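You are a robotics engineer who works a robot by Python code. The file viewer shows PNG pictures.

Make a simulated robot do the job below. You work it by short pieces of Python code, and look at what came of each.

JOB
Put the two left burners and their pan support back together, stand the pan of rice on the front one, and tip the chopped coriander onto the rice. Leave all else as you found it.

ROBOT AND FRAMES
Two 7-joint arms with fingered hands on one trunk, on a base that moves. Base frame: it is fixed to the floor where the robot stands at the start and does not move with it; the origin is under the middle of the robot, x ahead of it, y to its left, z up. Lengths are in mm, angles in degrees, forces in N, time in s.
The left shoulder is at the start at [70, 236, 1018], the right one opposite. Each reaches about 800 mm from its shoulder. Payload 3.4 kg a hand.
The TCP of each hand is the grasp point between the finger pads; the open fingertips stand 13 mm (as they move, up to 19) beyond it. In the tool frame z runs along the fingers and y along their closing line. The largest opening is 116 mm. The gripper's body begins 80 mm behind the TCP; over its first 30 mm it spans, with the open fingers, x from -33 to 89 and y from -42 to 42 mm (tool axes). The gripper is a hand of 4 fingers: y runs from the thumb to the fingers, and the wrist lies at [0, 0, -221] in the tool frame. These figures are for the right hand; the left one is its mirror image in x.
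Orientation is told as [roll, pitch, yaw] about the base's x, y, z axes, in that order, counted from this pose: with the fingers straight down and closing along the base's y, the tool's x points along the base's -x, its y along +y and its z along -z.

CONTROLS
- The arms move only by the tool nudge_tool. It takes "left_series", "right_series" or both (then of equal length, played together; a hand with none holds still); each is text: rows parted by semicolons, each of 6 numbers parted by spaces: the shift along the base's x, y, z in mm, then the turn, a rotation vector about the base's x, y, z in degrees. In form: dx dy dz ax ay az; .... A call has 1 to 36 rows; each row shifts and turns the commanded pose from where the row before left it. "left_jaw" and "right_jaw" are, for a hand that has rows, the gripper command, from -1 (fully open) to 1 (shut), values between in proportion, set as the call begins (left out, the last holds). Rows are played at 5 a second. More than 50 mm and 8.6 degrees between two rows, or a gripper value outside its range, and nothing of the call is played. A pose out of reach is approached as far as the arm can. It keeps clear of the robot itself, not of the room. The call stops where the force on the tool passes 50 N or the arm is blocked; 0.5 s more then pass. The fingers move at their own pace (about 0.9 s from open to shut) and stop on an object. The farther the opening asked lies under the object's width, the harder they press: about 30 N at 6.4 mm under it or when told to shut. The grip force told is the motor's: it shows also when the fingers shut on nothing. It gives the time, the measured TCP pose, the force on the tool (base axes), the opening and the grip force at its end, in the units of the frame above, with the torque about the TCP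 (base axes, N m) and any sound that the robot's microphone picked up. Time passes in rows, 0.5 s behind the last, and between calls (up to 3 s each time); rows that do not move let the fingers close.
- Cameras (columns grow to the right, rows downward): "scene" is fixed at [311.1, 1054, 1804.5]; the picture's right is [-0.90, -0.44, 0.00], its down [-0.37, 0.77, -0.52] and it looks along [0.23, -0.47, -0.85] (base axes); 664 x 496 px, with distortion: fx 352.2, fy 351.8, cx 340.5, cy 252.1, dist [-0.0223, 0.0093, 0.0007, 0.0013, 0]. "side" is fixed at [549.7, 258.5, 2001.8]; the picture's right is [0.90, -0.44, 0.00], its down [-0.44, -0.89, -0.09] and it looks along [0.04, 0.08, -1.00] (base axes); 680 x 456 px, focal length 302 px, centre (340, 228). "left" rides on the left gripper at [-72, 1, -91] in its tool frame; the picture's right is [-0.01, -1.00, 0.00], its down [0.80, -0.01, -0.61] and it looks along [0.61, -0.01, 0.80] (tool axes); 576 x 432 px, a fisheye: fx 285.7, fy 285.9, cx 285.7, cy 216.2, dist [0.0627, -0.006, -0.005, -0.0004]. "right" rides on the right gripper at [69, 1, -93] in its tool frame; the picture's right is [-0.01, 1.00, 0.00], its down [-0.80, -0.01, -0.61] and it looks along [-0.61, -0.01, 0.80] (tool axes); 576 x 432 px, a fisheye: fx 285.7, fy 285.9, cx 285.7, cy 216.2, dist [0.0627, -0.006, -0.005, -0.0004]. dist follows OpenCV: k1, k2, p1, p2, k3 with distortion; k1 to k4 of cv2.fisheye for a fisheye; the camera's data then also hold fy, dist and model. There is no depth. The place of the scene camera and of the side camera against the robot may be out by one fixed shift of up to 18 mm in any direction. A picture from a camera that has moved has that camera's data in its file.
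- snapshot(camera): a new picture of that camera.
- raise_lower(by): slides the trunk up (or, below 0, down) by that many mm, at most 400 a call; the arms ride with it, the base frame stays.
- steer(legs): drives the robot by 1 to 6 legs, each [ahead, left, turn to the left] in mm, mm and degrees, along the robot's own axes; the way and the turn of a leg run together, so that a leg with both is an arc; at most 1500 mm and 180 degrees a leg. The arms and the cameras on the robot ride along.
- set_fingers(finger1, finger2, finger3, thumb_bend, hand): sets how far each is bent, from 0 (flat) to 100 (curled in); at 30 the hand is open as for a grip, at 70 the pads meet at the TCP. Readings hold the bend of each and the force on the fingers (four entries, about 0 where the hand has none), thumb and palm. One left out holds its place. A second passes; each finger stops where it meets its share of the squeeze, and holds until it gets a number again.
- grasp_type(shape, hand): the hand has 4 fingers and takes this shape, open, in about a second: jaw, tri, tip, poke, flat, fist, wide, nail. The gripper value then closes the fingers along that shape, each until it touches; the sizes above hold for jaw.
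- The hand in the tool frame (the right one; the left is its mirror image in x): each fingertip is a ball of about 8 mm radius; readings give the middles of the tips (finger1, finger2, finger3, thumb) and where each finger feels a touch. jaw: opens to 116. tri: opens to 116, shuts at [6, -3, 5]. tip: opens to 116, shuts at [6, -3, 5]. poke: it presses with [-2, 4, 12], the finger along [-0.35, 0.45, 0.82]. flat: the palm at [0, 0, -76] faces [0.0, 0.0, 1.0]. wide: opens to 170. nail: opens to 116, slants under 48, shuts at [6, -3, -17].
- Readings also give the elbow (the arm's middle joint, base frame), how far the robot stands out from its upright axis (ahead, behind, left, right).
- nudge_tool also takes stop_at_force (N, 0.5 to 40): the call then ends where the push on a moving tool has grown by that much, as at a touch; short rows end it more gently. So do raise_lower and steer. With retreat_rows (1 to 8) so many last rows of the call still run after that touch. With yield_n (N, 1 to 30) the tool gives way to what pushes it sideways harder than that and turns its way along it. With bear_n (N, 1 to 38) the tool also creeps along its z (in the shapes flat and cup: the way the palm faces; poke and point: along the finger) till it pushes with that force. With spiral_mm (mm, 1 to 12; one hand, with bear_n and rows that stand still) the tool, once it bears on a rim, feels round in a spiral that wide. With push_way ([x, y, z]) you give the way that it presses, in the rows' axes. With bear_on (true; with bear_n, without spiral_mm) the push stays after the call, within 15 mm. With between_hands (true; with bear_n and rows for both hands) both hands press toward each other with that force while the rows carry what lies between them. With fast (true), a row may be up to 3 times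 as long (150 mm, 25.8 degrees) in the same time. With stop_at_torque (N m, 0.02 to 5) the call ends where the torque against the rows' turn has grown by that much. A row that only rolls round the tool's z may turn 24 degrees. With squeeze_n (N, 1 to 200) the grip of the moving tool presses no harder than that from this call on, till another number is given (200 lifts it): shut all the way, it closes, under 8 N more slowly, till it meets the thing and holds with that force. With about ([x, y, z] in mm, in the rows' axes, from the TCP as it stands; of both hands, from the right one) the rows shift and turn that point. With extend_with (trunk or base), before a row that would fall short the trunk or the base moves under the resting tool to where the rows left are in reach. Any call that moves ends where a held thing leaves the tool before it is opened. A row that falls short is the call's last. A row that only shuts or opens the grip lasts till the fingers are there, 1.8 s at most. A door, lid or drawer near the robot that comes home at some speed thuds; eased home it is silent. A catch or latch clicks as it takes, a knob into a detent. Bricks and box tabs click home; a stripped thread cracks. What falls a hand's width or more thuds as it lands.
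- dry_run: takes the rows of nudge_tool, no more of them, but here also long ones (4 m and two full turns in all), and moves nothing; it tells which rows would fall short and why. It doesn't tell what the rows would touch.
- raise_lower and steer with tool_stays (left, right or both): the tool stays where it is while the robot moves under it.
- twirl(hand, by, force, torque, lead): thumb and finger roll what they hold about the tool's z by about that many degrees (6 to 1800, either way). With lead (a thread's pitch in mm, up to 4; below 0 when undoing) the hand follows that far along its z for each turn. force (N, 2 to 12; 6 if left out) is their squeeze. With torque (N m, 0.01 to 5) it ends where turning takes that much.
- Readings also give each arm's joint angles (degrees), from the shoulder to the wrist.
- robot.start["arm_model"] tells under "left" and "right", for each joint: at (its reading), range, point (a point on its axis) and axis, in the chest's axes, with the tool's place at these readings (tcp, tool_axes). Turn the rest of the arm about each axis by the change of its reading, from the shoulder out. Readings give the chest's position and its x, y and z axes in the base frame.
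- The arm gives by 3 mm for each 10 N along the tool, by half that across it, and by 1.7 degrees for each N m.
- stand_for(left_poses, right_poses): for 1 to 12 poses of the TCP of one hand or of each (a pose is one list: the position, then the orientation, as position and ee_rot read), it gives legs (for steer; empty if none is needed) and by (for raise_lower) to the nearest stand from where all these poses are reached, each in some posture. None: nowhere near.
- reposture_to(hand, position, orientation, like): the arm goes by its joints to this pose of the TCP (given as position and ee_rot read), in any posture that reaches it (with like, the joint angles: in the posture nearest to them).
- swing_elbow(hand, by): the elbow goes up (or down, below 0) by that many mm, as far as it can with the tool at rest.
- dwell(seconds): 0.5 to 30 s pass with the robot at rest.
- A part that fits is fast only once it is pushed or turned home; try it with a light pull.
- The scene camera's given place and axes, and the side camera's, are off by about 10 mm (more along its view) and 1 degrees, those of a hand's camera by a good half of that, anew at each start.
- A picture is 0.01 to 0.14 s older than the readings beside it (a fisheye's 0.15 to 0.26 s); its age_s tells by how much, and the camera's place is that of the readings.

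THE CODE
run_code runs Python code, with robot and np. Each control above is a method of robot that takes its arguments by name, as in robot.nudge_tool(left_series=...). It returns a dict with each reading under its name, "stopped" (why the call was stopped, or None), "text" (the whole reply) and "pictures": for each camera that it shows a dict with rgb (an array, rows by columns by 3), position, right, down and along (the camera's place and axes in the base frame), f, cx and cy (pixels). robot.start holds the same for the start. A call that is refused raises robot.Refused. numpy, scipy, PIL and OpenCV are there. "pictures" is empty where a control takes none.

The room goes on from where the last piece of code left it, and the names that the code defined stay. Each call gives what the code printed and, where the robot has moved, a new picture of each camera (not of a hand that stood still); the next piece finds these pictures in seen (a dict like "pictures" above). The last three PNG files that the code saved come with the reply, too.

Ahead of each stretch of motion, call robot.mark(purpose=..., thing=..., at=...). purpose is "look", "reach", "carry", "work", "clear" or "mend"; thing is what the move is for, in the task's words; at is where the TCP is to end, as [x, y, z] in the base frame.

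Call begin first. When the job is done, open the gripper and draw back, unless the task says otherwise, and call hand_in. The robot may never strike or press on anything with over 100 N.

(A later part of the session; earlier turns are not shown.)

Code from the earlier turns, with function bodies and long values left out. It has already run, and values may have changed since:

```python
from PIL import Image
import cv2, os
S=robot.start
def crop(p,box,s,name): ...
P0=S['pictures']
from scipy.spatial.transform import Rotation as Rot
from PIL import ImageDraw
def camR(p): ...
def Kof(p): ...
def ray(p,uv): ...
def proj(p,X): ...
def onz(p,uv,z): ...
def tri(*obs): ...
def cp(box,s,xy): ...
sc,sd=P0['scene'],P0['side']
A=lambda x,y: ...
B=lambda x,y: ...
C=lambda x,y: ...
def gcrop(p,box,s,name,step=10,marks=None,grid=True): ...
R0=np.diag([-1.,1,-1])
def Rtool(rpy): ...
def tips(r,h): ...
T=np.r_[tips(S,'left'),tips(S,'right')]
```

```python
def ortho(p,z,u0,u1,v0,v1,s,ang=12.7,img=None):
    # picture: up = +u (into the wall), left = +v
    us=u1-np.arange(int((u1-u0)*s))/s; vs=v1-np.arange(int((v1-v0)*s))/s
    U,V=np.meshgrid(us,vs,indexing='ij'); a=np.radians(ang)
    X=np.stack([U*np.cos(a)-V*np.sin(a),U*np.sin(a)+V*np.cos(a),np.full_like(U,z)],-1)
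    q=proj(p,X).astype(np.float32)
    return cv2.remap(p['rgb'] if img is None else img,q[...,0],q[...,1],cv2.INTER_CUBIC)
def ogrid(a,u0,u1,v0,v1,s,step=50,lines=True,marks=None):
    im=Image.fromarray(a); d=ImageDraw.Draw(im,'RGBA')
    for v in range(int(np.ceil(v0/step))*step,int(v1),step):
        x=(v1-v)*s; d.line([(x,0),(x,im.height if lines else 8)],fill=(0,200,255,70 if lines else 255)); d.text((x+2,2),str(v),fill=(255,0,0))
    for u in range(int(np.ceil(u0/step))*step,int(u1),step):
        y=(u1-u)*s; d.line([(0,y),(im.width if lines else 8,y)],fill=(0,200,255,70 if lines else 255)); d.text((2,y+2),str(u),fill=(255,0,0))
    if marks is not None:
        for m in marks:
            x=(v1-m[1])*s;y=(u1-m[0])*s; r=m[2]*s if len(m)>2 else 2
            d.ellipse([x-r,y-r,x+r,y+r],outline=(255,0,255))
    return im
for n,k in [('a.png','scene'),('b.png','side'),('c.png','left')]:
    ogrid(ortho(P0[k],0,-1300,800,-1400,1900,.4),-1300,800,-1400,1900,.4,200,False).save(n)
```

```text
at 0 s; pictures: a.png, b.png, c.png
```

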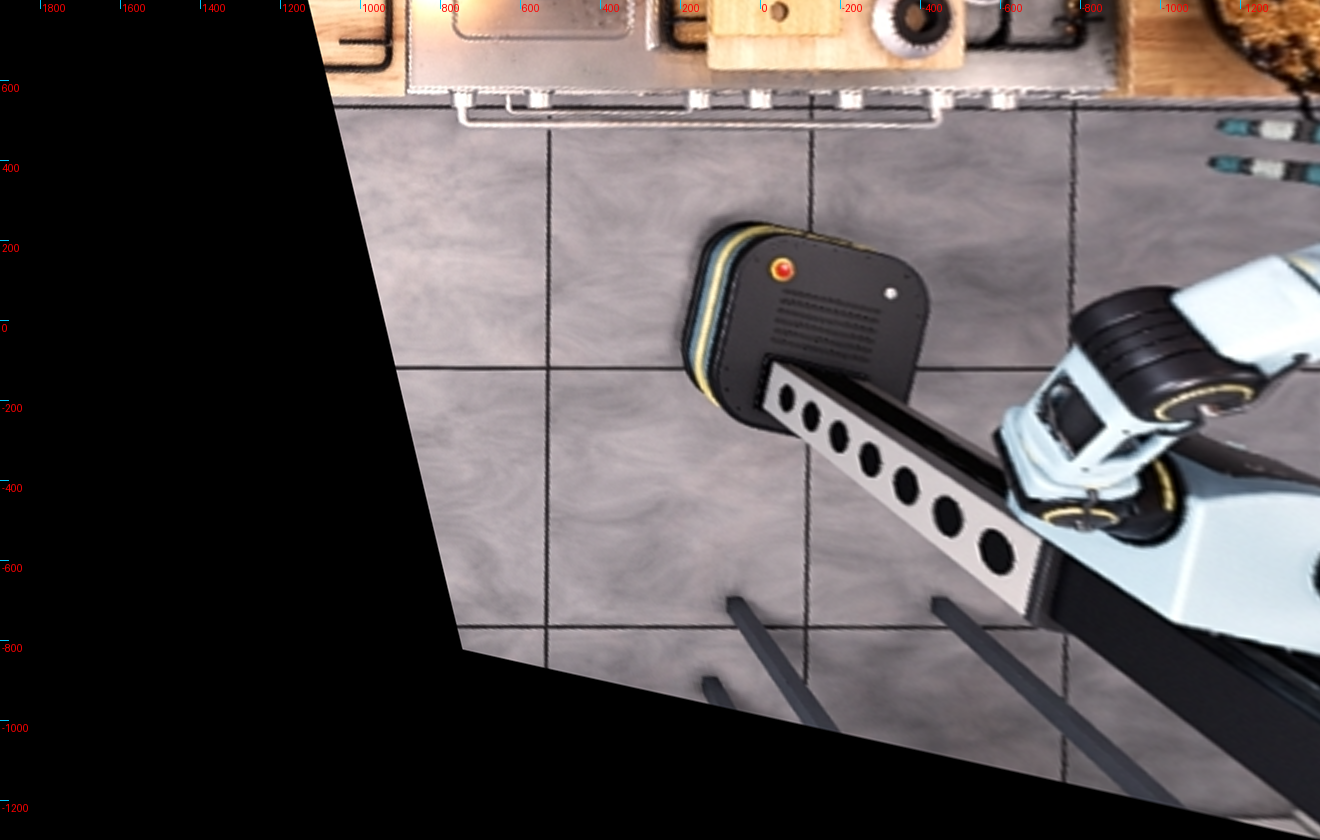

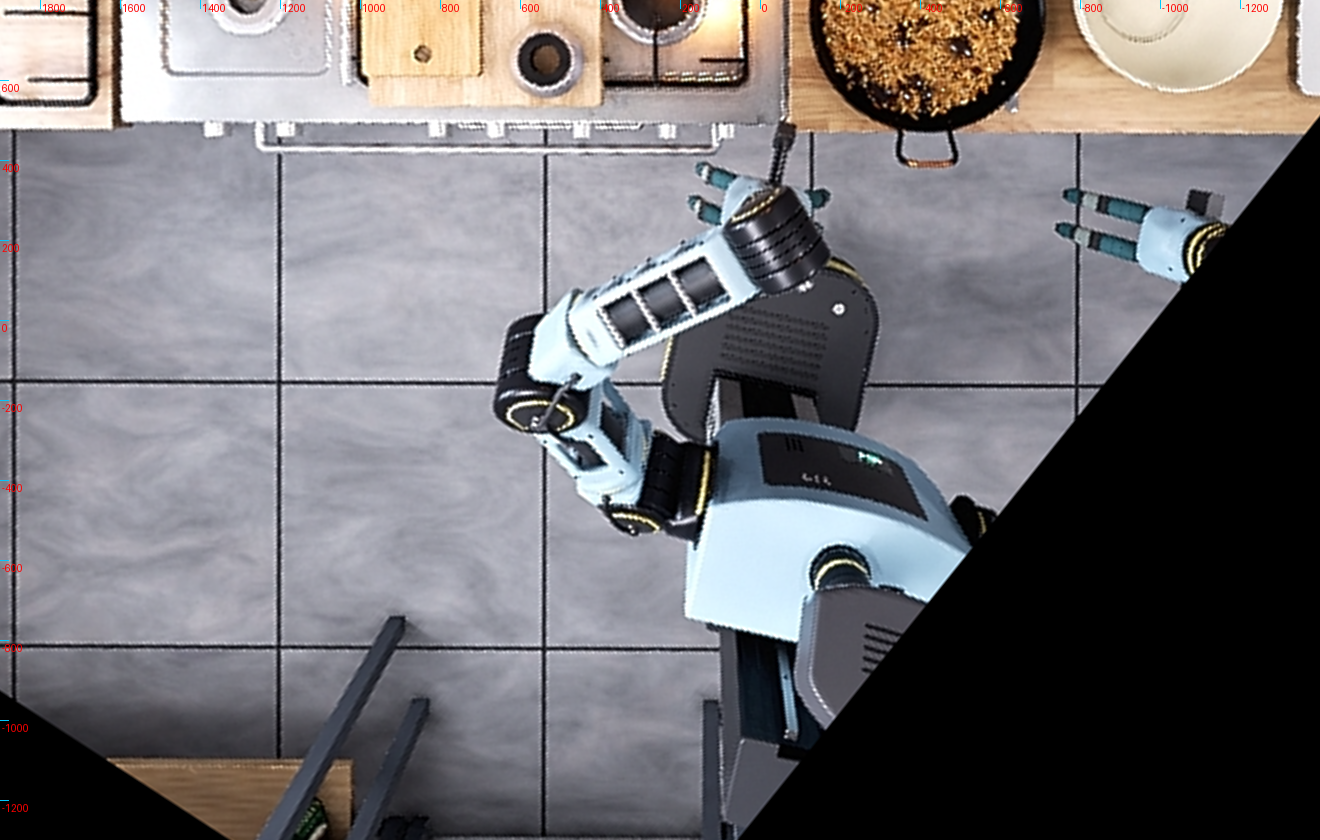

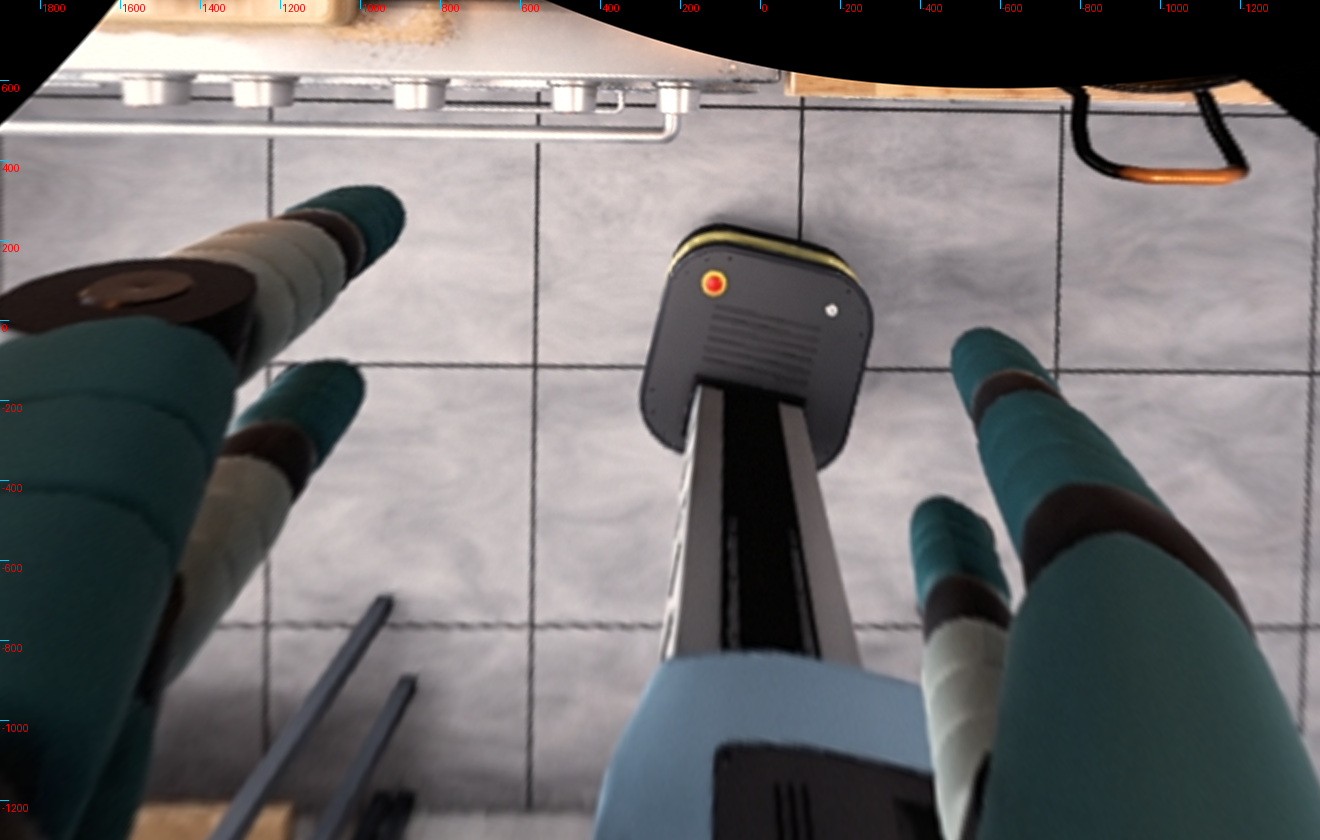

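```python
from scipy.optimize import least_squares
def W(u,v,z=0,ang=12.7):
    a=np.radians(ang); return np.array([u*np.cos(a)-v*np.sin(a),u*np.sin(a)+v*np.cos(a),z],float)
def UV(X,ang=12.7):
    X=np.array(X,float);a=np.radians(ang); return np.stack([X[...,0]*np.cos(a)+X[...,1]*np.sin(a),-X[...,0]*np.sin(a)+X[...,1]*np.cos(a),X[...,2]],-1)
CAL={k:np.zeros(6) for k in ['scene','side','left','right']}
def fix(p,k,cal=None):
    c=(CAL if cal is None else cal)[k]; R=camR(p); q=dict(p)
    q['position']=np.array(p['position'])+c[:3]@R
    R2=Rot.from_rotvec(np.radians(c[3:])).as_matrix().T@R
    q['right'],q['down'],q['along']=R2; return q
OBS=[]  # (cam, picture, name or xyz, uv, sigma)
def fo(k,x,y): return proj(P0[k],W(800-y/.4,1900-x/.4,0))
for k,L in {'scene':[(0,1,548,368),(-1,1,547,627),(-1,0,806,627),(1,-1,1073,107),(1,0,811,107),(-1,-1,1066,628)],
 'side':[(0,3,14,380),(0,2,279,381),(-1,2,279,647),(-1,1,544,648),(-1,3,14,646),(0,-1,1077,385)],
 'left':[(0,1,536,366),(1,0,802,107),(0,-1,1057,370),(0,-2,1311,373),(-1,1,532,626),(-1,2,267,625),(1,2,270,99),(-1,-2,1305,627)]}.items():
    for i,j,x,y in L: OBS.append((k,P0[k],('tile',i,j),fo(k,x,y),.5))
for i,j,uv in [(1,-1,(331,45.7)),(1,-2,(179,85)),(1,-3,(70.5,129.3)),(1,0,(474.5,32.5))]: OBS.append(('right',P0['right'],('tile',i,j),uv,.5))
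for n,a,b in [('jetF',B(910,343),C(487,429)),('hole',A(857,665),C(571,667)),('bigcap',A(692,449),C(782,685)),('bigcrown',A(928,433),C(676,810)),
 ('bFL',A(945,822),C(468,652)),('sbFR',A(935,570),C(603,750)),('leaf',A(527,701),C(679,490)),
 ('ft1',B(780,868),C(256,180)),('ft2',B(960,845),C(200,262))]:
    OBS+= [('scene',sc,n,a,.6),('side',sd,n,b,.6)]
D=lambda x,y:cp((330,230),5,(x,y)); E=lambda x,y:cp((270,0),6,(x,y)); F=lambda x,y:cp((300,100),4,(x,y))
OBS+=[('scene',sc,'star',E(660,684),.7),('side',sd,'star',D(411,465),.7),('right',P0['right'],'star',F(393,494),1),
 ('scene',sc,'star2',E(553,603),.7),('side',sd,'star2',D(555,453),.7),('right',P0['right'],'star2',F(264,692),1),
 ('scene',sc,'star3',E(611,635),.7),('side',sd,'star3',D(489,467),.7),('right',P0['right'],'star3',F(301,610),1),
 ('scene',sc,'cFR',E(772,985),1),('side',sd,'cFR',D(82,303),1),('right',P0['right'],'cFR',F(917,90),1),('left',P0['left'],'cFR',(316.5,14),1.5),
 ('scene',sc,'estop',fo('scene',783,269),.7),('left',P0['left'],'estop',(296.5,132.5),.7),
 ('scene',sc,'wbtn',fo('scene',891,293),.5),('left',P0['left'],'wbtn',(362.7,134.6),.5),('side',sd,'wbtn',(303.4,350.4),.5)]
G=lambda x,y:cp((370,0),7,(x,y)); H=lambda x,y:cp((270,250),6,(x,y))
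OBS+=[('scene',sc,T[0],G(305,1007),.7),('scene',sc,T[1],G(391,1035),.7),('side',sd,T[0],H(261,146),.7),('side',sd,T[1],H(191,180),.7),('side',sd,T[4],H(680,905),.7),('side',sd,T[5],H(752,868),.7)]
for t,uv in zip(T[:4],[(116,146.5),(137,221),(419.5,222.5),(441.5,149.5)]): OBS.append(('left',P0['left'],t,uv,2))
for t,uv in zip(T[4:],[(440,173),(418,243.5),(141,245.5),(116,176)]): OBS.append(('right',P0['right'],t,uv,2))
PT={}
def BA(verbose=True):
    global CAL,LAT
    names=sorted({o[2] for o in OBS if isinstance(o[2],str)})
    init=[]
    for n in names:
        init.append(tri(*[(fix(o[1],o[0]),o[3]) for o in OBS if isinstance(o[2],str) and o[2]==n])[0])
    ks=list(CAL)
    x0=np.r_[np.concatenate([CAL[k] for k in ks]),[-120,-125,12.7,657],np.ravel(init)]
    def res(x,raw=False):
        cal={k:x[6*i:6*i+6] for i,k in enumerate(ks)}; lat=x[24:28]; pts=x[28:].reshape(-1,3); r=[];cache={}
        for k,p,n,uv,s in OBS:
            if id(p) not in cache: cache[id(p)]=fix(p,k,cal)
            if isinstance(n,str): X=pts[names.index(n)]
            elif isinstance(n,tuple): X=W(lat[0]+n[1]*lat[3],lat[1]+n[2]*lat[3],0,lat[2])
            else: X=n
            r.append((proj(cache[id(p)],X)-uv)/(1 if raw else s))
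        if raw: return r
        for k in ks: r.append(cal[k]/(np.array([12,12,15,1,1,1]) if k in('scene','side') else np.array([6,6,6,.6,.6,.6])))
        return np.concatenate(r)
    s=least_squares(res,x0,loss='soft_l1',f_scale=2,x_scale='jac')
    CAL={k:s.x[6*i:6*i+6] for i,k in enumerate(ks)}; LAT=s.x[24:28]
    for i,n in enumerate(names): PT[n]=s.x[28+3*i:31+3*i]
    if verbose:
        for k in ks: print(k,CAL[k].round(2).tolist())
        print('lat',LAT.round(2).tolist())
        for n in names: print(n,UV(PT[n]))
        for o,r in zip(OBS,res(s.x,True)):
            if np.linalg.norm(r)>2*o[4]: print('res',o[0],o[2],r)
BA()
```

```text
scene [-9.72, 2.81, -28.02, -0.33, 0.47, -0.13]
side [10.47, -1.35, 6.17, 0.31, -0.1, 0.2]
left [2.88, 9.7, 4.14, -0.38, 0.77, -0.11]
right [47.69, -10.17, 20.35, -4.34, -17.22, -12.27]
lat [-144.43, -108.4, 12.5, 659.21]
bFL [578.6 575.6 945.3]
bigcap [777.9 372.9 957.1]
bigcrown [636.9 340.6 975.4]
cFR [543.5   3.7 794.2]
estop [165.5  94.4 248.2]
ft1 [ 700.5 1058.6  943.4]
ft2 [ 611.7 1026.8  942.7]
hole [643.9 500.6 963.2]
jetF [728.6 766.3 882.6]
leaf [817.  566.7 964.6]
sbFR [616.9 425.5 959.1]
star [ 666.6 -266.5  888.8]
star2 [ 745.9 -296.8  916.7]
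star3 [ 704.4 -283.   910.4]
wbtn [ 111.7 -143.7  244.2]
res side ('tile', 0, 3) [-0.2  1.1]
res side ('tile', 0, -1) [-1.1 -1.6]
res left ('tile', 0, 1) [-1.2  0.1]
res left ('tile', 1, 0) [-1.5 -0.1]
res right ('tile', 1, -1) [-47.   11.1]
res right ('tile', 1, -2) [-3.3 -0.1]
res right ('tile', 1, -3) [ 41.8 -21.6]
res right ('tile', 1, 0) [-29.8   5.6]
res side star [12.1  9. ]
res right star [ 3.9 -1.3]
res side star2 [8.5 5.6]
res right star2 [14.  -0.9]
res side star3 [9.5 6.9]
res right star3 [14.1 -1.4]
res scene cFR [-3.4 18. ]
res side cFR [2.6 0.7]
res right cFR [49.5 -2. ]
res left cFR [11.2 -3.9]
res side [ 489.7 -138.2 1134.7] [-1.2 -1.5]
res side [ 526.9 -137.8 1134.4] [-1.1 -1.8]
res right [ 489.7 -138.2 1134.7] [-1.3 13.8]
res right [ 526.9 -137.8 1134.4] [-8.8 23. ]
res right [ 527.4 -270.1 1134.5] [  1.1 -45.6]
res right [ 489.3 -270.2 1134.7] [  1.  -40.7]
at 0 s; pictures: none, as the robot has not moved
```

```python
for uv in [(331,45.7),(179,85),(70.5,129.3),(474.5,32.5)]: print(UV(onz(P0['right'],uv,0)))
for n in ['star','star2','star3','cFR']:
    X,r=tri(*[(o[1],o[3]) for o in OBS if isinstance(o[2],str) and o[2]==n]); print(n,UV(X),r)
```

```text
[ 499.9 -134.7    0. ]
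[ 496.7 -795.5    0. ]
[  490.3 -1466.2     0. ]
[506.1 521.7   0. ]
star [ 649.  -200.   938.5] [8.8 8.6 1.8]
star2 [ 730.1 -252.2  947.4] [8.6 8.5 2.4]
star3 [ 689.3 -234.3  944.1] [7.3 7.9 1. ]
cFR [543.7  25.8 908.6] [ 6.8 12.5  4.5 12.6]
at 0 s; pictures: none, as the robot has not moved
```

```python
OBS=[(o[0],o[1],('tile',o[2][1],o[2][2]+1),o[3],o[4]) if (o[0]=='right' and isinstance(o[2],tuple)) else o for o in OBS]
CAL={k:np.zeros(6) for k in CAL}
BA()
```

```text
scene [-8.26, 0.63, -10.58, -0.22, 0.7, -0.13]
side [8.32, -4.61, 18.19, 0.04, -0.14, 0.1]
left [2.4, 9.68, 4.61, -0.37, 1.05, 0.06]
right [2.36, -3.27, 3.42, -0.42, 0.57, 0.18]
lat [-146.27, -119.82, 12.39, 658.81]
bFL [575.7 569.7 948.8]
bigcap [771.5 370.4 960.5]
bigcrown [633.  338.7 978.4]
cFR [540.6  28.  907.6]
estop [165.3  89.  252.8]
ft1 [ 695.6 1043.3  947.3]
ft2 [ 608.6 1012.4  946.4]
hole [639.9 496.  966.4]
jetF [722.8 756.6 887.3]
leaf [809.8 560.9 967.9]
sbFR [613.3 422.2 962.3]
star [ 648.  -194.2  940.7]
star2 [ 728.  -245.3  949.9]
star3 [ 688.4 -228.5  946.6]
wbtn [ 111.7 -146.7  249.7]
res left cFR [ 2.3 -2.1]
at 0 s; pictures: none, as the robot has not moved
```

```python
ANG=12.4
def W(u,v,z=0,ang=None):
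    a=np.radians(ANG if ang is None else ang); return np.array([u*np.cos(a)-v*np.sin(a),u*np.sin(a)+v*np.cos(a),z],float)
def UV(X,ang=None):
    X=np.array(X,float);a=np.radians(ANG if ang is None else ang); return np.stack([X[...,0]*np.cos(a)+X[...,1]*np.sin(a),-X[...,0]*np.sin(a)+X[...,1]*np.cos(a),X[...,2]],-1)
def top(p,k,z,u0,u1,v0,v1,s,name,step=50,marks=None,lines=True,gam=1):
    a=ortho(fix(p,k),z,u0,u1,v0,v1,s,ANG)
    if gam!=1: a=(255*(a/255.)**gam).astype(np.uint8)
    ogrid(a,u0,u1,v0,v1,s,step,lines,marks).save(name)
# average several still pictures to lower the grain
def avg(k,n=6):
    ps=[robot.snapshot(camera=k)['pictures'][k] for _ in range(n)]
    p=dict(ps[-1]); p['rgb']=np.mean([q['rgb'] for q in ps],0).round().astype(np.uint8); return p
sc1=avg('scene'); sd1=avg('side')
top(sc1,'scene',962,540,1100,230,660,2.2,'a.png')
top(sc1,'scene',912,520,1160,0,1350,1.1,'b.png')
top(sd1,'side',912,460,1100,-400,1400,.9,'c.png')
```

```text
at 0 s; pictures: a.png, b.png, c.png
```

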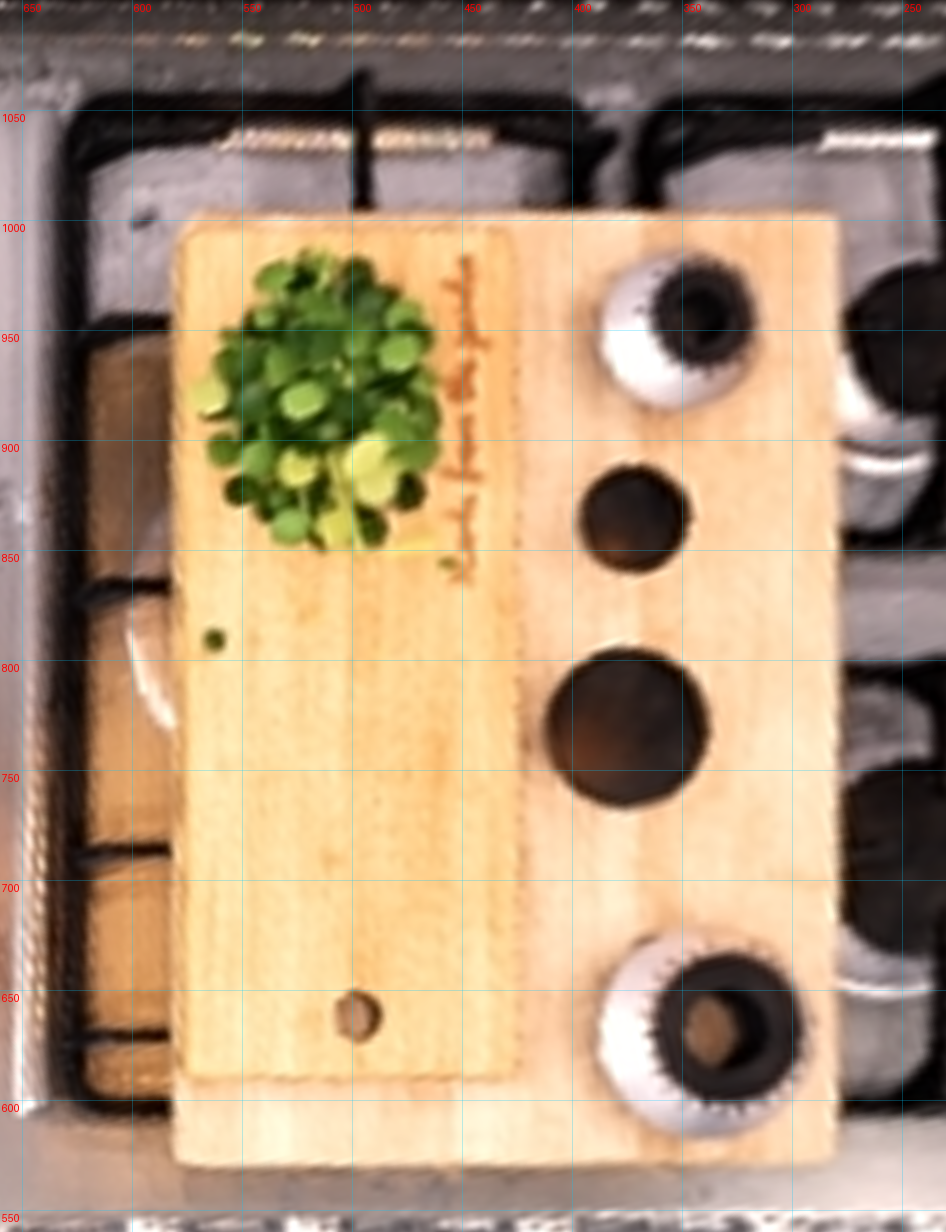

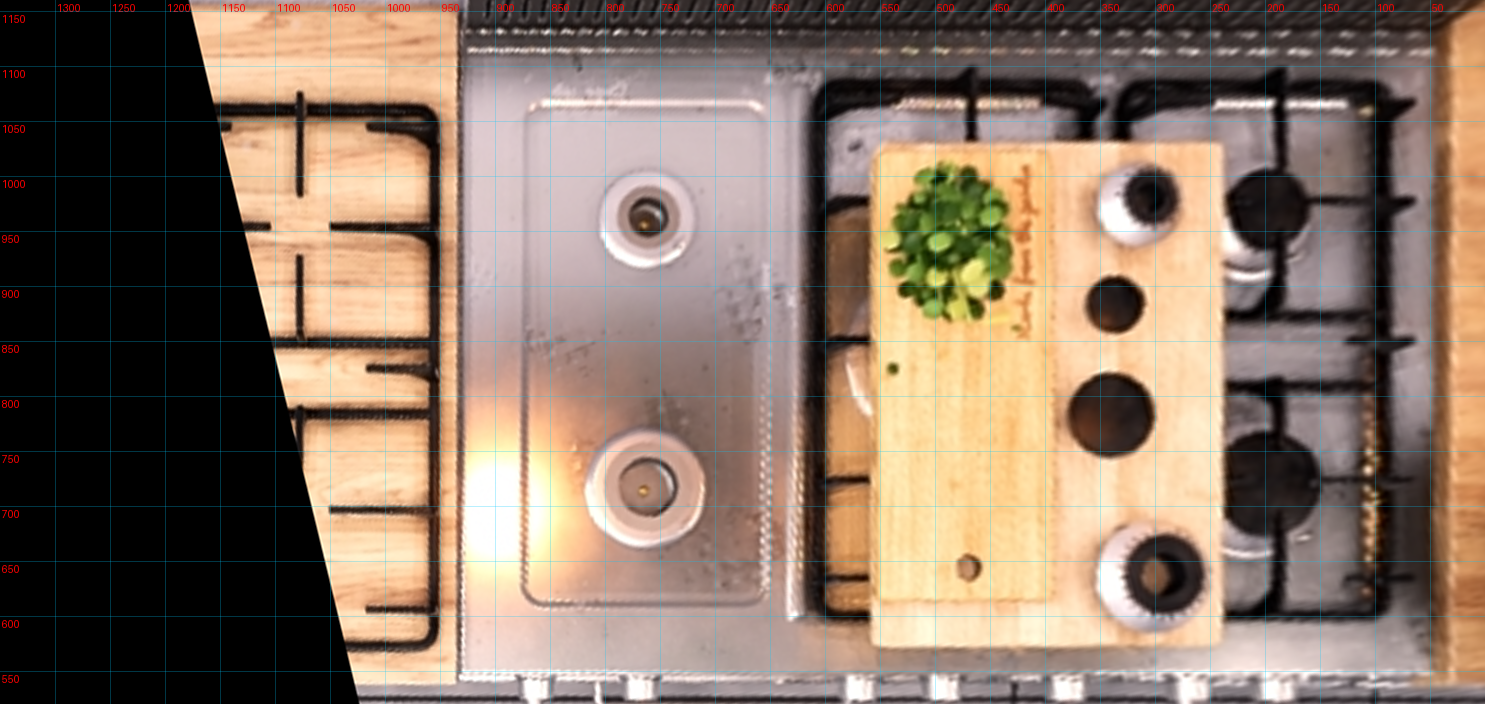

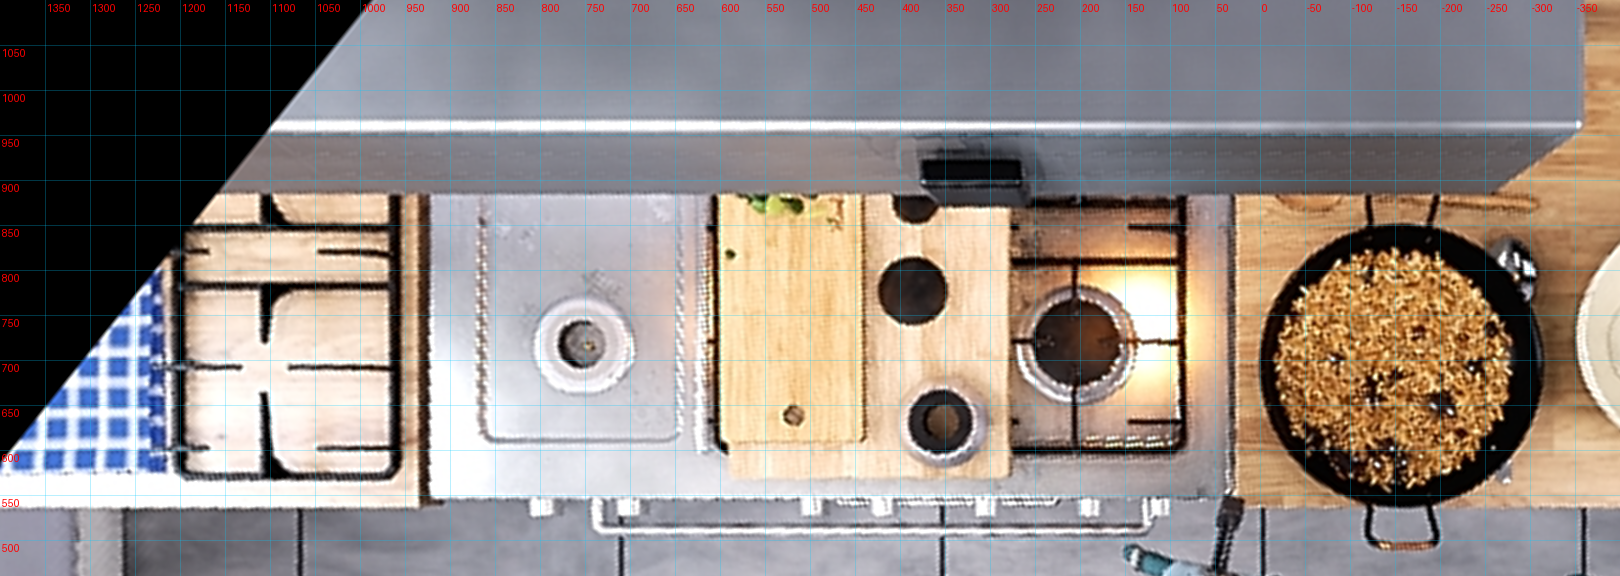

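```python
scf,sdf=fix(sc1,'scene'),fix(sd1,'side')
def uzline(p,uv):
    d=UV(ray(p,uv)); o=UV(p['position']); return o[[0,2]],d[[0,2]]
def uz(a,b):
    (o1,d1),(o2,d2)=a,b; t=np.linalg.solve(np.c_[d1,-d2],o2-o1); return o1+t[0]*d1
print(UV(scf['position']),UV(sdf['position']))
print('hood',uz(uzline(scf,(120,113)),uzline(sdf,C(700,420))))
lf=fix(P0['left'],'left'); rf=fix(P0['right'],'right')
print('oven handle',uz(uzline(lf,(170,77)),uzline(rf,(540,61))), uz(uzline(scf,(376,320)),uzline(rf,(540,61))))
print('drawer handle',uz(uzline(lf,(216,42)),uzline(rf,(495,36.5))))
print('cab handle',uz(uzline(rf,(350,115)),uzline(rf,(350,115.1))) if 0 else '')
gcrop(sc1,(0,0,330,260),4,'a.png',step=20)
a=ortho(scf,150,-400,400,-400,400,1.2,0); ogrid(a,-400,400,-400,400,1.2,50).save('b.png')
a=ortho(lf,150,-400,400,-400,400,1.2,0); ogrid(a,-400,400,-400,400,1.2,50).save('c.png')
```

```text
[ 536.8  970.5 1813.2] [ 602.8  134.1 1984.1]
hood [ 674.2 1702.3]
oven handle [496.7 706. ] [505.2 666.3]
drawer handle [524.7  50.8]
cab handle
at 0 s; pictures: a.png, b.png, c.png
```

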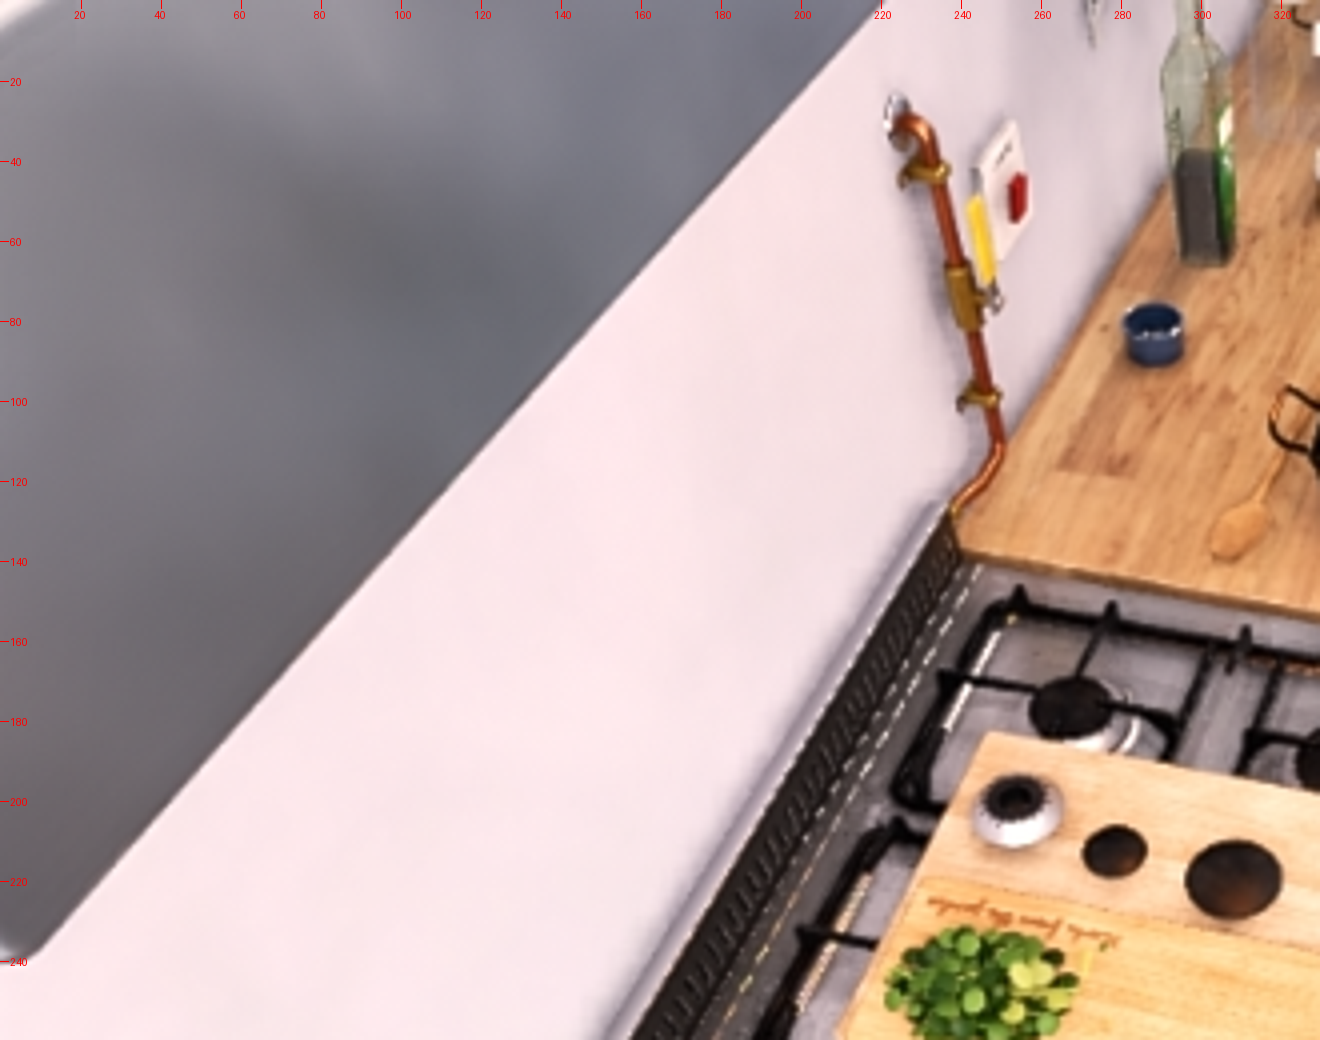

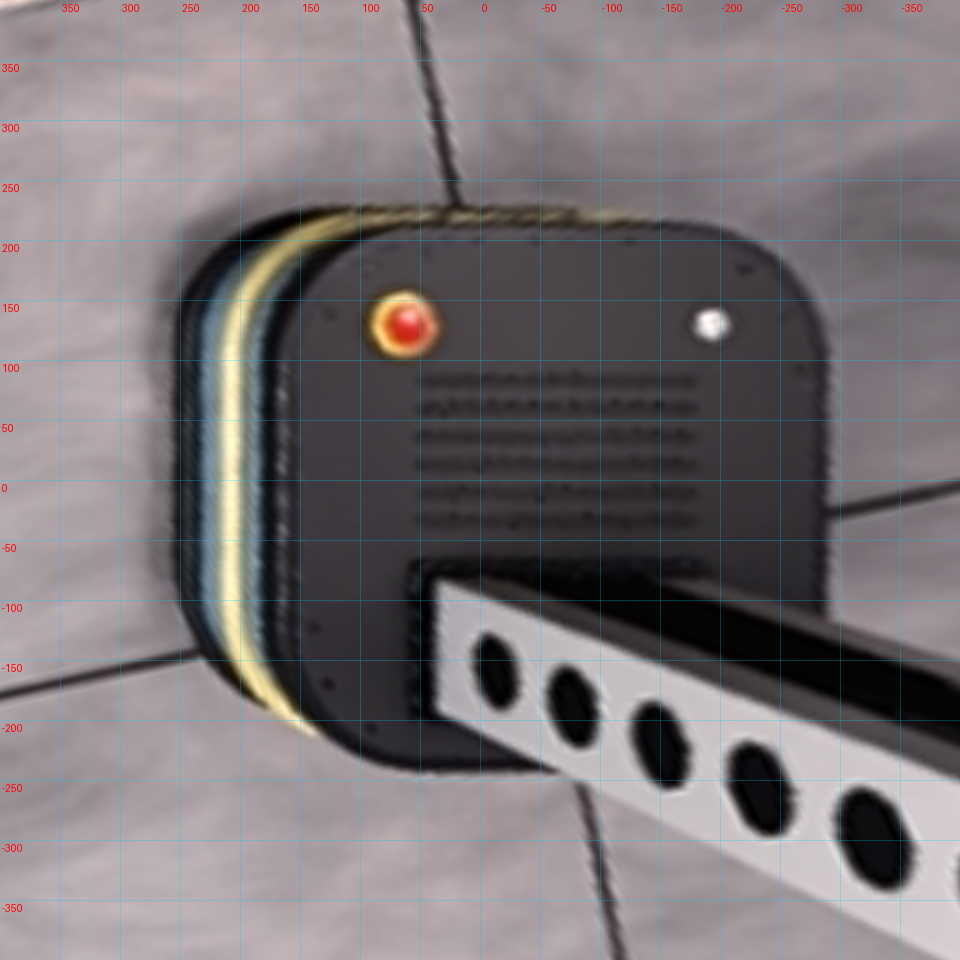

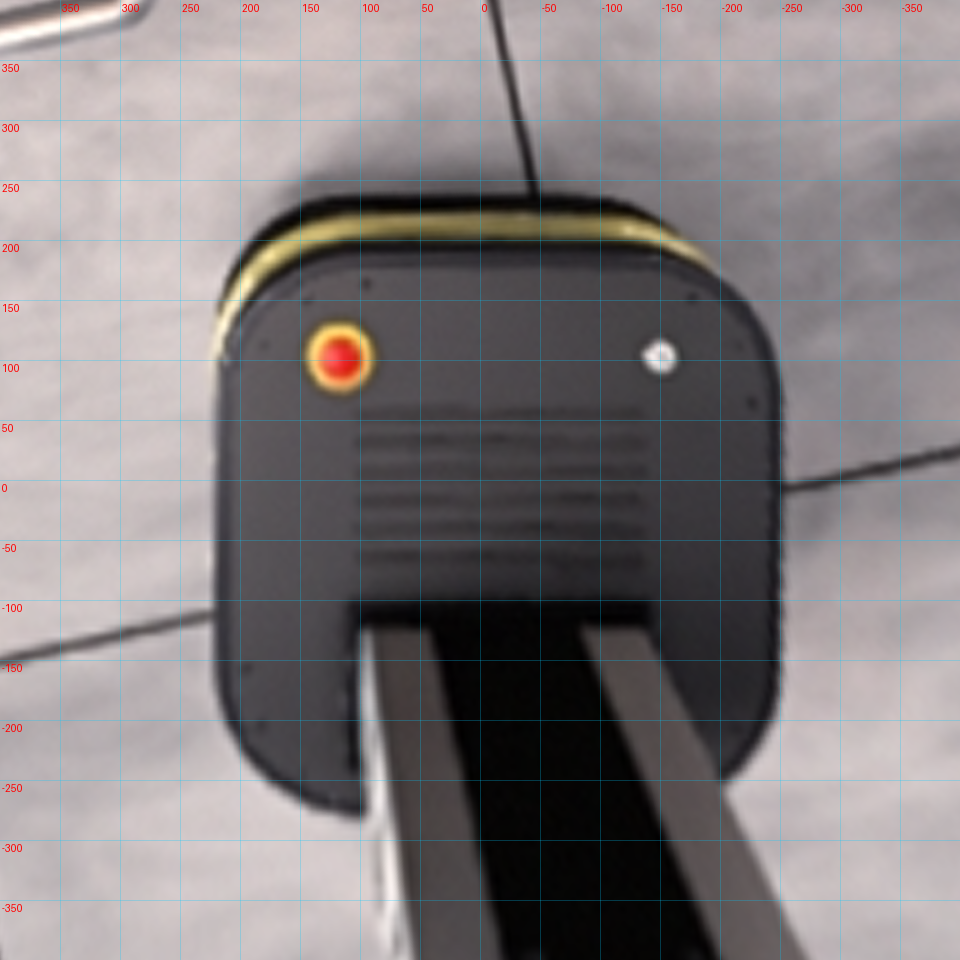

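```python
AM=S['arm_model']
def fk(h,q):
    m=AM[h]; R=np.eye(3); t=np.zeros(3); pts=[]
    for i in range(7):
        p=np.array(m['point'][i]); a=np.array(m['axis'][i]); a=a/np.linalg.norm(a)
        pts.append(R@p+t)
        Ri=Rot.from_rotvec(a*np.radians(q[i]-m['at'][i])).as_matrix()
        t=R@(p-Ri@p)+t; R=R@Ri
    return R@np.array(m['tcp'])+t, R@np.array(m['tool_axes']).T, np.array(pts)
def Rz(a): return Rot.from_euler('z',a,degrees=True).as_matrix()
def ik(h,chest,head,pos,Rt,q0=None,w=.02):
    m=AM[h]; lo,hi=np.array(m['range']).T
    p=Rz(-head)@(np.array(pos)-chest); Rg=Rz(-head)@Rt
    q0=np.array(m['at'] if q0 is None else q0,float); q0=np.clip(q0,lo+1.01,hi-1.01)
    def f(q):
        a,b,_=fk(h,q); return np.r_[a-p,np.degrees(Rot.from_matrix(b@Rg.T).as_rotvec())*3,(q-q0)*w]
    s=least_squares(f,q0,bounds=(lo+1,hi-1)); e=f(s.x)
    return s.x,np.linalg.norm(e[:3]),np.linalg.norm(e[3:6])/3,(Rz(head)@fk(h,s.x)[2].T).T+chest
def Rdown(yaw): return Rtool([0,0,ANG+yaw])
tg=dict(bigcrown=(633,339,975),frontB=(720,760,915),smallcrown=(950,355,975),rearB=(961,760,915),bigcap=(771,374,965),smallcap=(865,372,965))
for hd,ub,vb,zc in [(-60,200,500,1250),(-75,215,530,1250),(-50,200,480,1230)]:
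  for yaw in [0,-90,180,90]:
    print('head',hd,'yaw',yaw)
    q=None
    for n,t in tg.items():
        q,e,er,pts=ik('left',W(ub,vb,zc),ANG+hd,W(*t),Rdown(yaw),q)
        print('  ',n,q.round(0),round(e,1),round(er,1),UV(pts[3]).round(0))
```

```text
head -60 yaw 0
   bigcrown [ 113.   79. -126.  129.  -95.   78.   19.] 0.0 0.0 [ 704.  628. 1264.]
   frontB [  65.  146. -112.  114.  -83.   50.  -69.] 0.0 0.0 [ 491.  818. 1329.]
   smallcrown [  89.   62. -102.   46.  -81.   81.  -47.] 0.0 0.0 [ 712.  540. 1242.]
   rearB [  77.   92. -124.   31.  -47.   68. -100.] 0.1 0.0 [ 680.  689. 1231.]
   bigcap [  96.   88. -107.  108.  -93.   79.  -10.] 0.0 0.0 [ 693.  663. 1246.]
   smallcap [  94.   79. -107.   83.  -88.   78.  -27.] 0.0 0.0 [ 705.  624. 1248.]
head -60 yaw -90
   bigcrown [ 114.   79. -127.  129.  -95.   77.  -71.] 0.0 0.0 [ 704.  627. 1265.]
   frontB [  65.  146. -112.  114.  -83.   50. -159.] 0.0 0.0 [ 491.  818. 1329.]
   smallcrown [  89.   62. -102.   46.  -81.   81. -137.] 0.0 0.0 [ 712.  540. 1242.]
   rearB [ 112.  107. -125.   50.  -90.   72. -171.] 9.4 5.8 [ 646.  735. 1213.]
   bigcap [ 113.   87. -125.  108.  -93.   78. -100.] 0.0 0.0 [ 693.  662. 1249.]
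   smallcap [ 109.   78. -124.   83.  -84.   75. -117.] 0.0 0.0 [ 706.  621. 1261.]
head -60 yaw 180
   bigcrown [ 115.   79. -127.  129.  -95.   77. -161.] 0.0 0.0 [ 704.  627. 1266.]
   frontB [  -5.  132.  -94.  114. -157.  -20. -144.] 0.0 0.0 [ 636.  661. 1412.]
   smallcrown [ -65.  146.  -24.   51. -163.  -60.  -79.] 6.4 5.8 [ 684.  459. 1320.]
   rearB [ -65.  105.  -39.   35. -163.  -62. -116.] 1.6 0.7 [ 700.  644. 1253.]
   bigcap [ -32.  146.  -30.  110. -163.  -24.  -89.] 17.8 15.6 [ 649.  523. 1423.]
   smallcap [ -49.  146.  -27.   80. -163.  -45.  -85.] 13.1 11.2 [ 671.  485. 1376.]
head -60 yaw 90
   bigcrown [ 112.   79. -125.  129.  -95.   78.  109.] 0.0 0.0 [ 704.  628. 1264.]
   frontB [  65.  146. -112.  114.  -83.   50.   21.] 0.0 0.0 [ 491.  818. 1329.]
   smallcrown [  89.   62. -102.   46.  -81.   81.   43.] 0.0 0.0 [ 712.  540. 1242.]
   rearB [  77.   92. -125.   31.  -47.   68.  -10.] 0.1 0.0 [ 680.  689. 1232.]
   bigcap [  96.   88. -107.  108.  -93.   79.   80.] 0.0 0.0 [ 693.  663. 1246.]
   smallcap [  95.   79. -107.   83.  -88.   78.   63.] 0.0 0.0 [ 705.  624. 1248.]
head -75 yaw 0
   bigcrown [ 112.  105. -122.  138. -102.   87.   20.] 0.0 0.0 [ 712.  633. 1219.]
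   frontB [  38.  146. -128.  113.  -36.   23. -103.] 0.1 0.0 [ 588.  712. 1407.]
   smallcrown [ 80.  89. -91.  63. -85.  81. -41.] 0.0 0.0 [ 733.  564. 1244.]
   rearB [ 103.  120. -117.   38.  -82.   75.  -97.] 0.0 0.0 [ 672.  697. 1211.]
   bigcap [ 105.  113. -113.  117.  -99.   85.   -9.] 0.0 0.0 [ 694.  667. 1219.]
   smallcap [ 106.  104. -114.   93.  -95.   83.  -25.] 0.0 0.0 [ 713.  633. 1227.]
head -75 yaw -90
   bigcrown [ 109.  104. -120.  138. -102.   86.  -70.] 0.0 0.0 [ 713.  632. 1222.]
   frontB [  40.  146. -125.  115.  -56.   23. -171.] 6.2 4.3 [ 588.  715. 1404.]
   smallcrown [ -40.  125.  -26.   63.  -20.   56. -151.] 0.0 0.0 [ 713.  476. 1346.]
   rearB [  98.  128. -113.   56.  -90.   71. -171.] 10.3 6.8 [ 648.  725. 1219.]
   bigcap [ 100.  112. -109.  117.  -98.   83.  -99.] 0.0 0.0 [ 696.  666. 1228.]
   smallcap [ 101.  104. -110.   93.  -93.   81. -115.] 0.0 0.0 [ 713.  632. 1233.]
head -75 yaw 180
   bigcrown [ 107.  104. -118.  138. -101.   86. -159.] 0.0 0.0 [ 713.  632. 1224.]
   frontB [  16.  133. -125.  113. -150.  -22. -156.] 0.0 0.0 [ 653.  642. 1409.]
   smallcrown [ -63.  146.  -51.   63. -142.  -59.  -89.] 0.0 0.0 [ 677.  378. 1331.]
   rearB [ -65.   95.  -71.   38. -128.  -67. -129.] 0.0 0.0 [ 726.  596. 1241.]
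   bigcap [ -25.  146.  -47.  115. -163.  -25.  -86.] 15.4 8.9 [ 653.  466. 1437.]
   smallcap [ -40.  146.  -46.   92. -163.  -40.  -82.] 3.2 2.0 [ 664.  423. 1403.]
head -75 yaw 90
   bigcrown [ 114.  105. -124.  138. -102.   88.  110.] 0.0 0.0 [ 711.  633. 1216.]
   frontB [  38.  146. -128.  113.  -36.   23.  -13.] 0.1 0.0 [ 588.  712. 1407.]
   smallcrown [-46. 131. -32.  63.  -4.  54.  21.] 0.0 0.0 [ 704.  449. 1351.]
   rearB [-60.  95. -75.  38.  50.  66. -39.] 0.0 0.0 [ 726.  597. 1242.]
   bigcap [-21. 146. -41. 117. -22.  27.  44.] 0.0 0.0 [ 648.  477. 1445.]
   smallcap [-25. 134. -39.  93. -22.  40.  36.] 0.0 0.0 [ 686.  489. 1404.]
head -50 yaw 0
   bigcrown [ 114.   64. -123.  124.  -88.   75.   17.] 0.0 0.0 [ 691.  628. 1274.]
   frontB [  88.  141. -107.  115.  -97.   73.  -65.] 0.0 0.0 [ 445.  854. 1228.]
   smallcrown [ 88.  42. -97.  29. -84.  85. -53.] 0.1 0.0 [ 690.  514. 1220.]
   rearB [ 71.  81. -99.  28. -67.  75. -96.] 0.0 0.0 [ 670.  701. 1203.]
   bigcap [ 85.  74. -92. 103. -93.  84. -11.] 0.0 0.0 [ 686.  665. 1221.]
   smallcap [ 85.  65. -92.  76. -90.  84. -29.] 0.0 0.0 [ 695.  623. 1218.]
head -50 yaw -90
   bigcrown [ 113.   64. -122.  124.  -88.   75.  -73.] 0.0 0.0 [ 691.  628. 1272.]
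   frontB [  88.  141. -107.  115.  -97.   73. -155.] 0.0 0.0 [ 445.  854. 1229.]
   smallcrown [  88.   42.  -97.   29.  -84.   85. -143.] 0.1 0.0 [ 690.  514. 1220.]
   rearB [ 127.   93. -146.   49.  -82.   71. -171.] 9.4 5.2 [ 644.  744. 1213.]
   bigcap [ 126.   67. -141.  103.  -80.   70. -102.] 0.0 0.0 [ 684.  649. 1286.]
   smallcap [ 115.   58. -136.   76.  -70.   70. -121.] 0.0 0.0 [ 693.  606. 1280.]
head -50 yaw 180
   bigcrown [ 113.   64. -122.  124.  -88.   76. -163.] 0.0 0.0 [ 692.  629. 1271.]
   frontB [ -19.  139.  -75.  115. -157.  -23. -140.] 0.0 0.0 [ 620.  659. 1406.]
   smallcrown [ -65.  146.  -12.   48. -163.  -60.  -84.] 19.9 17.8 [ 682.  518. 1300.]
   rearB [ -65.  119.  -37.   42. -163.  -59. -115.] 5.9 2.4 [ 688.  651. 1259.]
   bigcap [ -33.  146.  -20.  110. -163.  -23.  -92.] 21.3 22.3 [ 639.  575. 1402.]
   smallcap [ -49.  146.  -16.   79. -163.  -45.  -89.] 19.2 20.0 [ 666.  541. 1355.]
head -50 yaw 90
   bigcrown [ 115.   64. -124.  124.  -87.   74.  107.] 0.0 0.0 [ 691.  628. 1276.]
   frontB [  88.  141. -107.  115.  -97.   73.   25.] 0.0 0.0 [ 445.  854. 1227.]
   smallcrown [ 88.  42. -97.  29. -84.  85.  37.] 0.1 0.0 [ 691.  514. 1220.]
   rearB [ 71.  81. -99.  28. -67.  75.  -6.] 0.0 0.0 [ 669.  701. 1204.]
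   bigcap [ 85.  74. -92. 103. -93.  84.  79.] 0.0 0.0 [ 685.  665. 1221.]
   smallcap [ 85.  65. -92.  76. -90.  84.  61.] 0.0 0.0 [ 695.  623. 1218.]
at 0 s; pictures: none, as the robot has not moved
```

```python
X,r=tri((lf,(216.5,47.5)),(rf,(452.5,37.5))); print('drawer handle end',UV(X),r)
X,r=tri((lf,(251,57)),(rf,(504,63))); print('oven handle end',UV(X),r)
def ext(hd): a=np.radians(abs(hd)); return 115*(np.cos(a)+np.sin(a))+112
def margin(h,q):
    lo,hi=np.array(AM[h]['range']).T; return np.minimum(q-lo,hi-q)
def sh(ub,vb,hd): return np.array([ub,vb])+Rz(hd)[:2,:2]@[68,236]
for hd in [-30,-40,-45,-50,-55,-60]:
    ub=490-ext(hd)
    for vs in [560,590,620]:
        vb=vs-sh(0,0,hd)[1]; out=[]
        for n in ['smallcrown','rearB','frontB','bigcrown']:
            t=np.array(tg[n]); q,e,er,pts=ik('left',W(ub,vb,1200),ANG+hd,W(*t),Rdown(0),[95,80,-105,70,-85,80,-40])
            out.append(f"{n[:6]} e{e:.0f} q2 {q[1]:.0f} q4 {q[3]:.0f} q6 {q[5]:.0f}")
        print(hd,round(ub),round(vb),sh(ub,vb,hd),' | '.join(out))
gcrop(P0['right'],(360,10,576,150),6,'a.png')
gcrop(sc1,(310,180,430,450),4,'b.png')
```

```text
drawer handle end [506.5 287.2 230.7] [2.3 2.3]
oven handle end [495.5 125.8 720.9] [2.6 2.6]
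-30 221 390 [397.8 560. ] smallc e4 q2 16 q4 12 q6 87 | rearB e8 q2 55 q4 12 q6 79 | frontB e0 q2 119 q4 108 q6 79 | bigcro e0 q2 53 q4 124 q6 84
-30 221 420 [397.8 590. ] smallc e8 q2 13 q4 12 q6 85 | rearB e5 q2 52 q4 12 q6 80 | frontB e0 q2 117 q4 112 q6 79 | bigcro e0 q2 46 q4 119 q6 83
-30 221 450 [397.8 620. ] smallc e13 q2 10 q4 11 q6 83 | rearB e2 q2 50 q4 12 q6 82 | frontB e0 q2 115 q4 115 q6 80 | bigcro e0 q2 40 q4 113 q6 83
-40 216 423 [419.8 560. ] smallc e0 q2 36 q4 33 q6 87 | rearB e0 q2 67 q4 13 q6 82 | frontB e0 q2 133 q4 113 q6 77 | bigcro e0 q2 62 q4 127 q6 85
-40 216 453 [419.8 590. ] smallc e0 q2 23 q4 13 q6 88 | rearB e0 q2 73 q4 31 q6 80 | frontB e0 q2 131 q4 117 q6 78 | bigcro e0 q2 55 q4 122 q6 84
-40 216 483 [419.8 620. ] smallc e5 q2 19 q4 12 q6 86 | rearB e0 q2 74 q4 39 q6 79 | frontB e0 q2 129 q4 120 q6 78 | bigcro e0 q2 49 q4 116 q6 83
-45 215 441 [430.3 560. ] smallc e0 q2 45 q4 42 q6 86 | rearB e0 q2 81 q4 31 q6 79 | frontB e0 q2 140 q4 115 q6 76 | bigcro e0 q2 67 q4 129 q6 86
-45 215 471 [430.3 590. ] smallc e0 q2 37 q4 31 q6 87 | rearB e0 q2 83 q4 41 q6 78 | frontB e0 q2 138 q4 119 q6 76 | bigcro e0 q2 60 q4 124 q6 85
-45 215 501 [430.3 620. ] smallc e2 q2 24 q4 12 q6 88 | rearB e0 q2 83 q4 46 q6 78 | frontB e0 q2 135 q4 123 q6 77 | bigcro e0 q2 53 q4 118 q6 84
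-50 216 460 [440.5 560. ] smallc e0 q2 53 q4 48 q6 86 | rearB e0 q2 91 q4 40 q6 78 | frontB e0 q2 146 q4 117 q6 71 | bigcro e0 q2 71 q4 131 q6 86
-50 216 490 [440.5 590. ] smallc e0 q2 46 q4 40 q6 87 | rearB e0 q2 92 q4 47 q6 78 | frontB e0 q2 145 q4 121 q6 75 | bigcro e0 q2 64 q4 125 q6 85
-50 216 520 [440.5 620. ] smallc e0 q2 36 q4 26 q6 87 | rearB e0 q2 92 q4 52 q6 78 | frontB e0 q2 142 q4 125 q6 76 | bigcro e0 q2 58 q4 119 q6 84
-55 218 480 [450.2 560. ] smallc e0 q2 60 q4 54 q6 86 | rearB e0 q2 100 q4 47 q6 79 | frontB e0 q2 146 q4 119 q6 39 | bigcro e0 q2 76 q4 132 q6 87
-55 218 510 [450.2 590. ] smallc e0 q2 54 q4 46 q6 86 | rearB e0 q2 101 q4 53 q6 79 | frontB e0 q2 146 q4 123 q6 44 | bigcro e0 q2 69 q4 127 q6 86
-55 218 540 [450.2 620. ] smallc e0 q2 46 q4 36 q6 87 | rearB e0 q2 100 q4 57 q6 79 | frontB e0 q2 146 q4 127 q6 59 | bigcro e0 q2 62 q4 121 q6 85
-60 221 501 [459.3 560. ] smallc e0 q2 67 q4 58 q6 86 | rearB e0 q2 109 q4 52 q6 80 | frontB e0 q2 146 q4 121 q6 25 | bigcro e0 q2 80 q4 133 q6 88
-60 221 531 [459.3 590. ] smallc e0 q2 61 q4 51 q6 86 | rearB e0 q2 109 q4 57 q6 80 | frontB e1 q2 146 q4 125 q6 21 | bigcro e0 q2 73 q4 128 q6 87
-60 221 561 [459.3 620. ] smallc e0 q2 54 q4 43 q6 86 | rearB e0 q2 108 q4 62 q6 80 | frontB e4 q2 146 q4 128 q6 22 | bigcro e0 q2 67 q4 122 q6 86
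at 0 s; pictures: a.png, b.png
```

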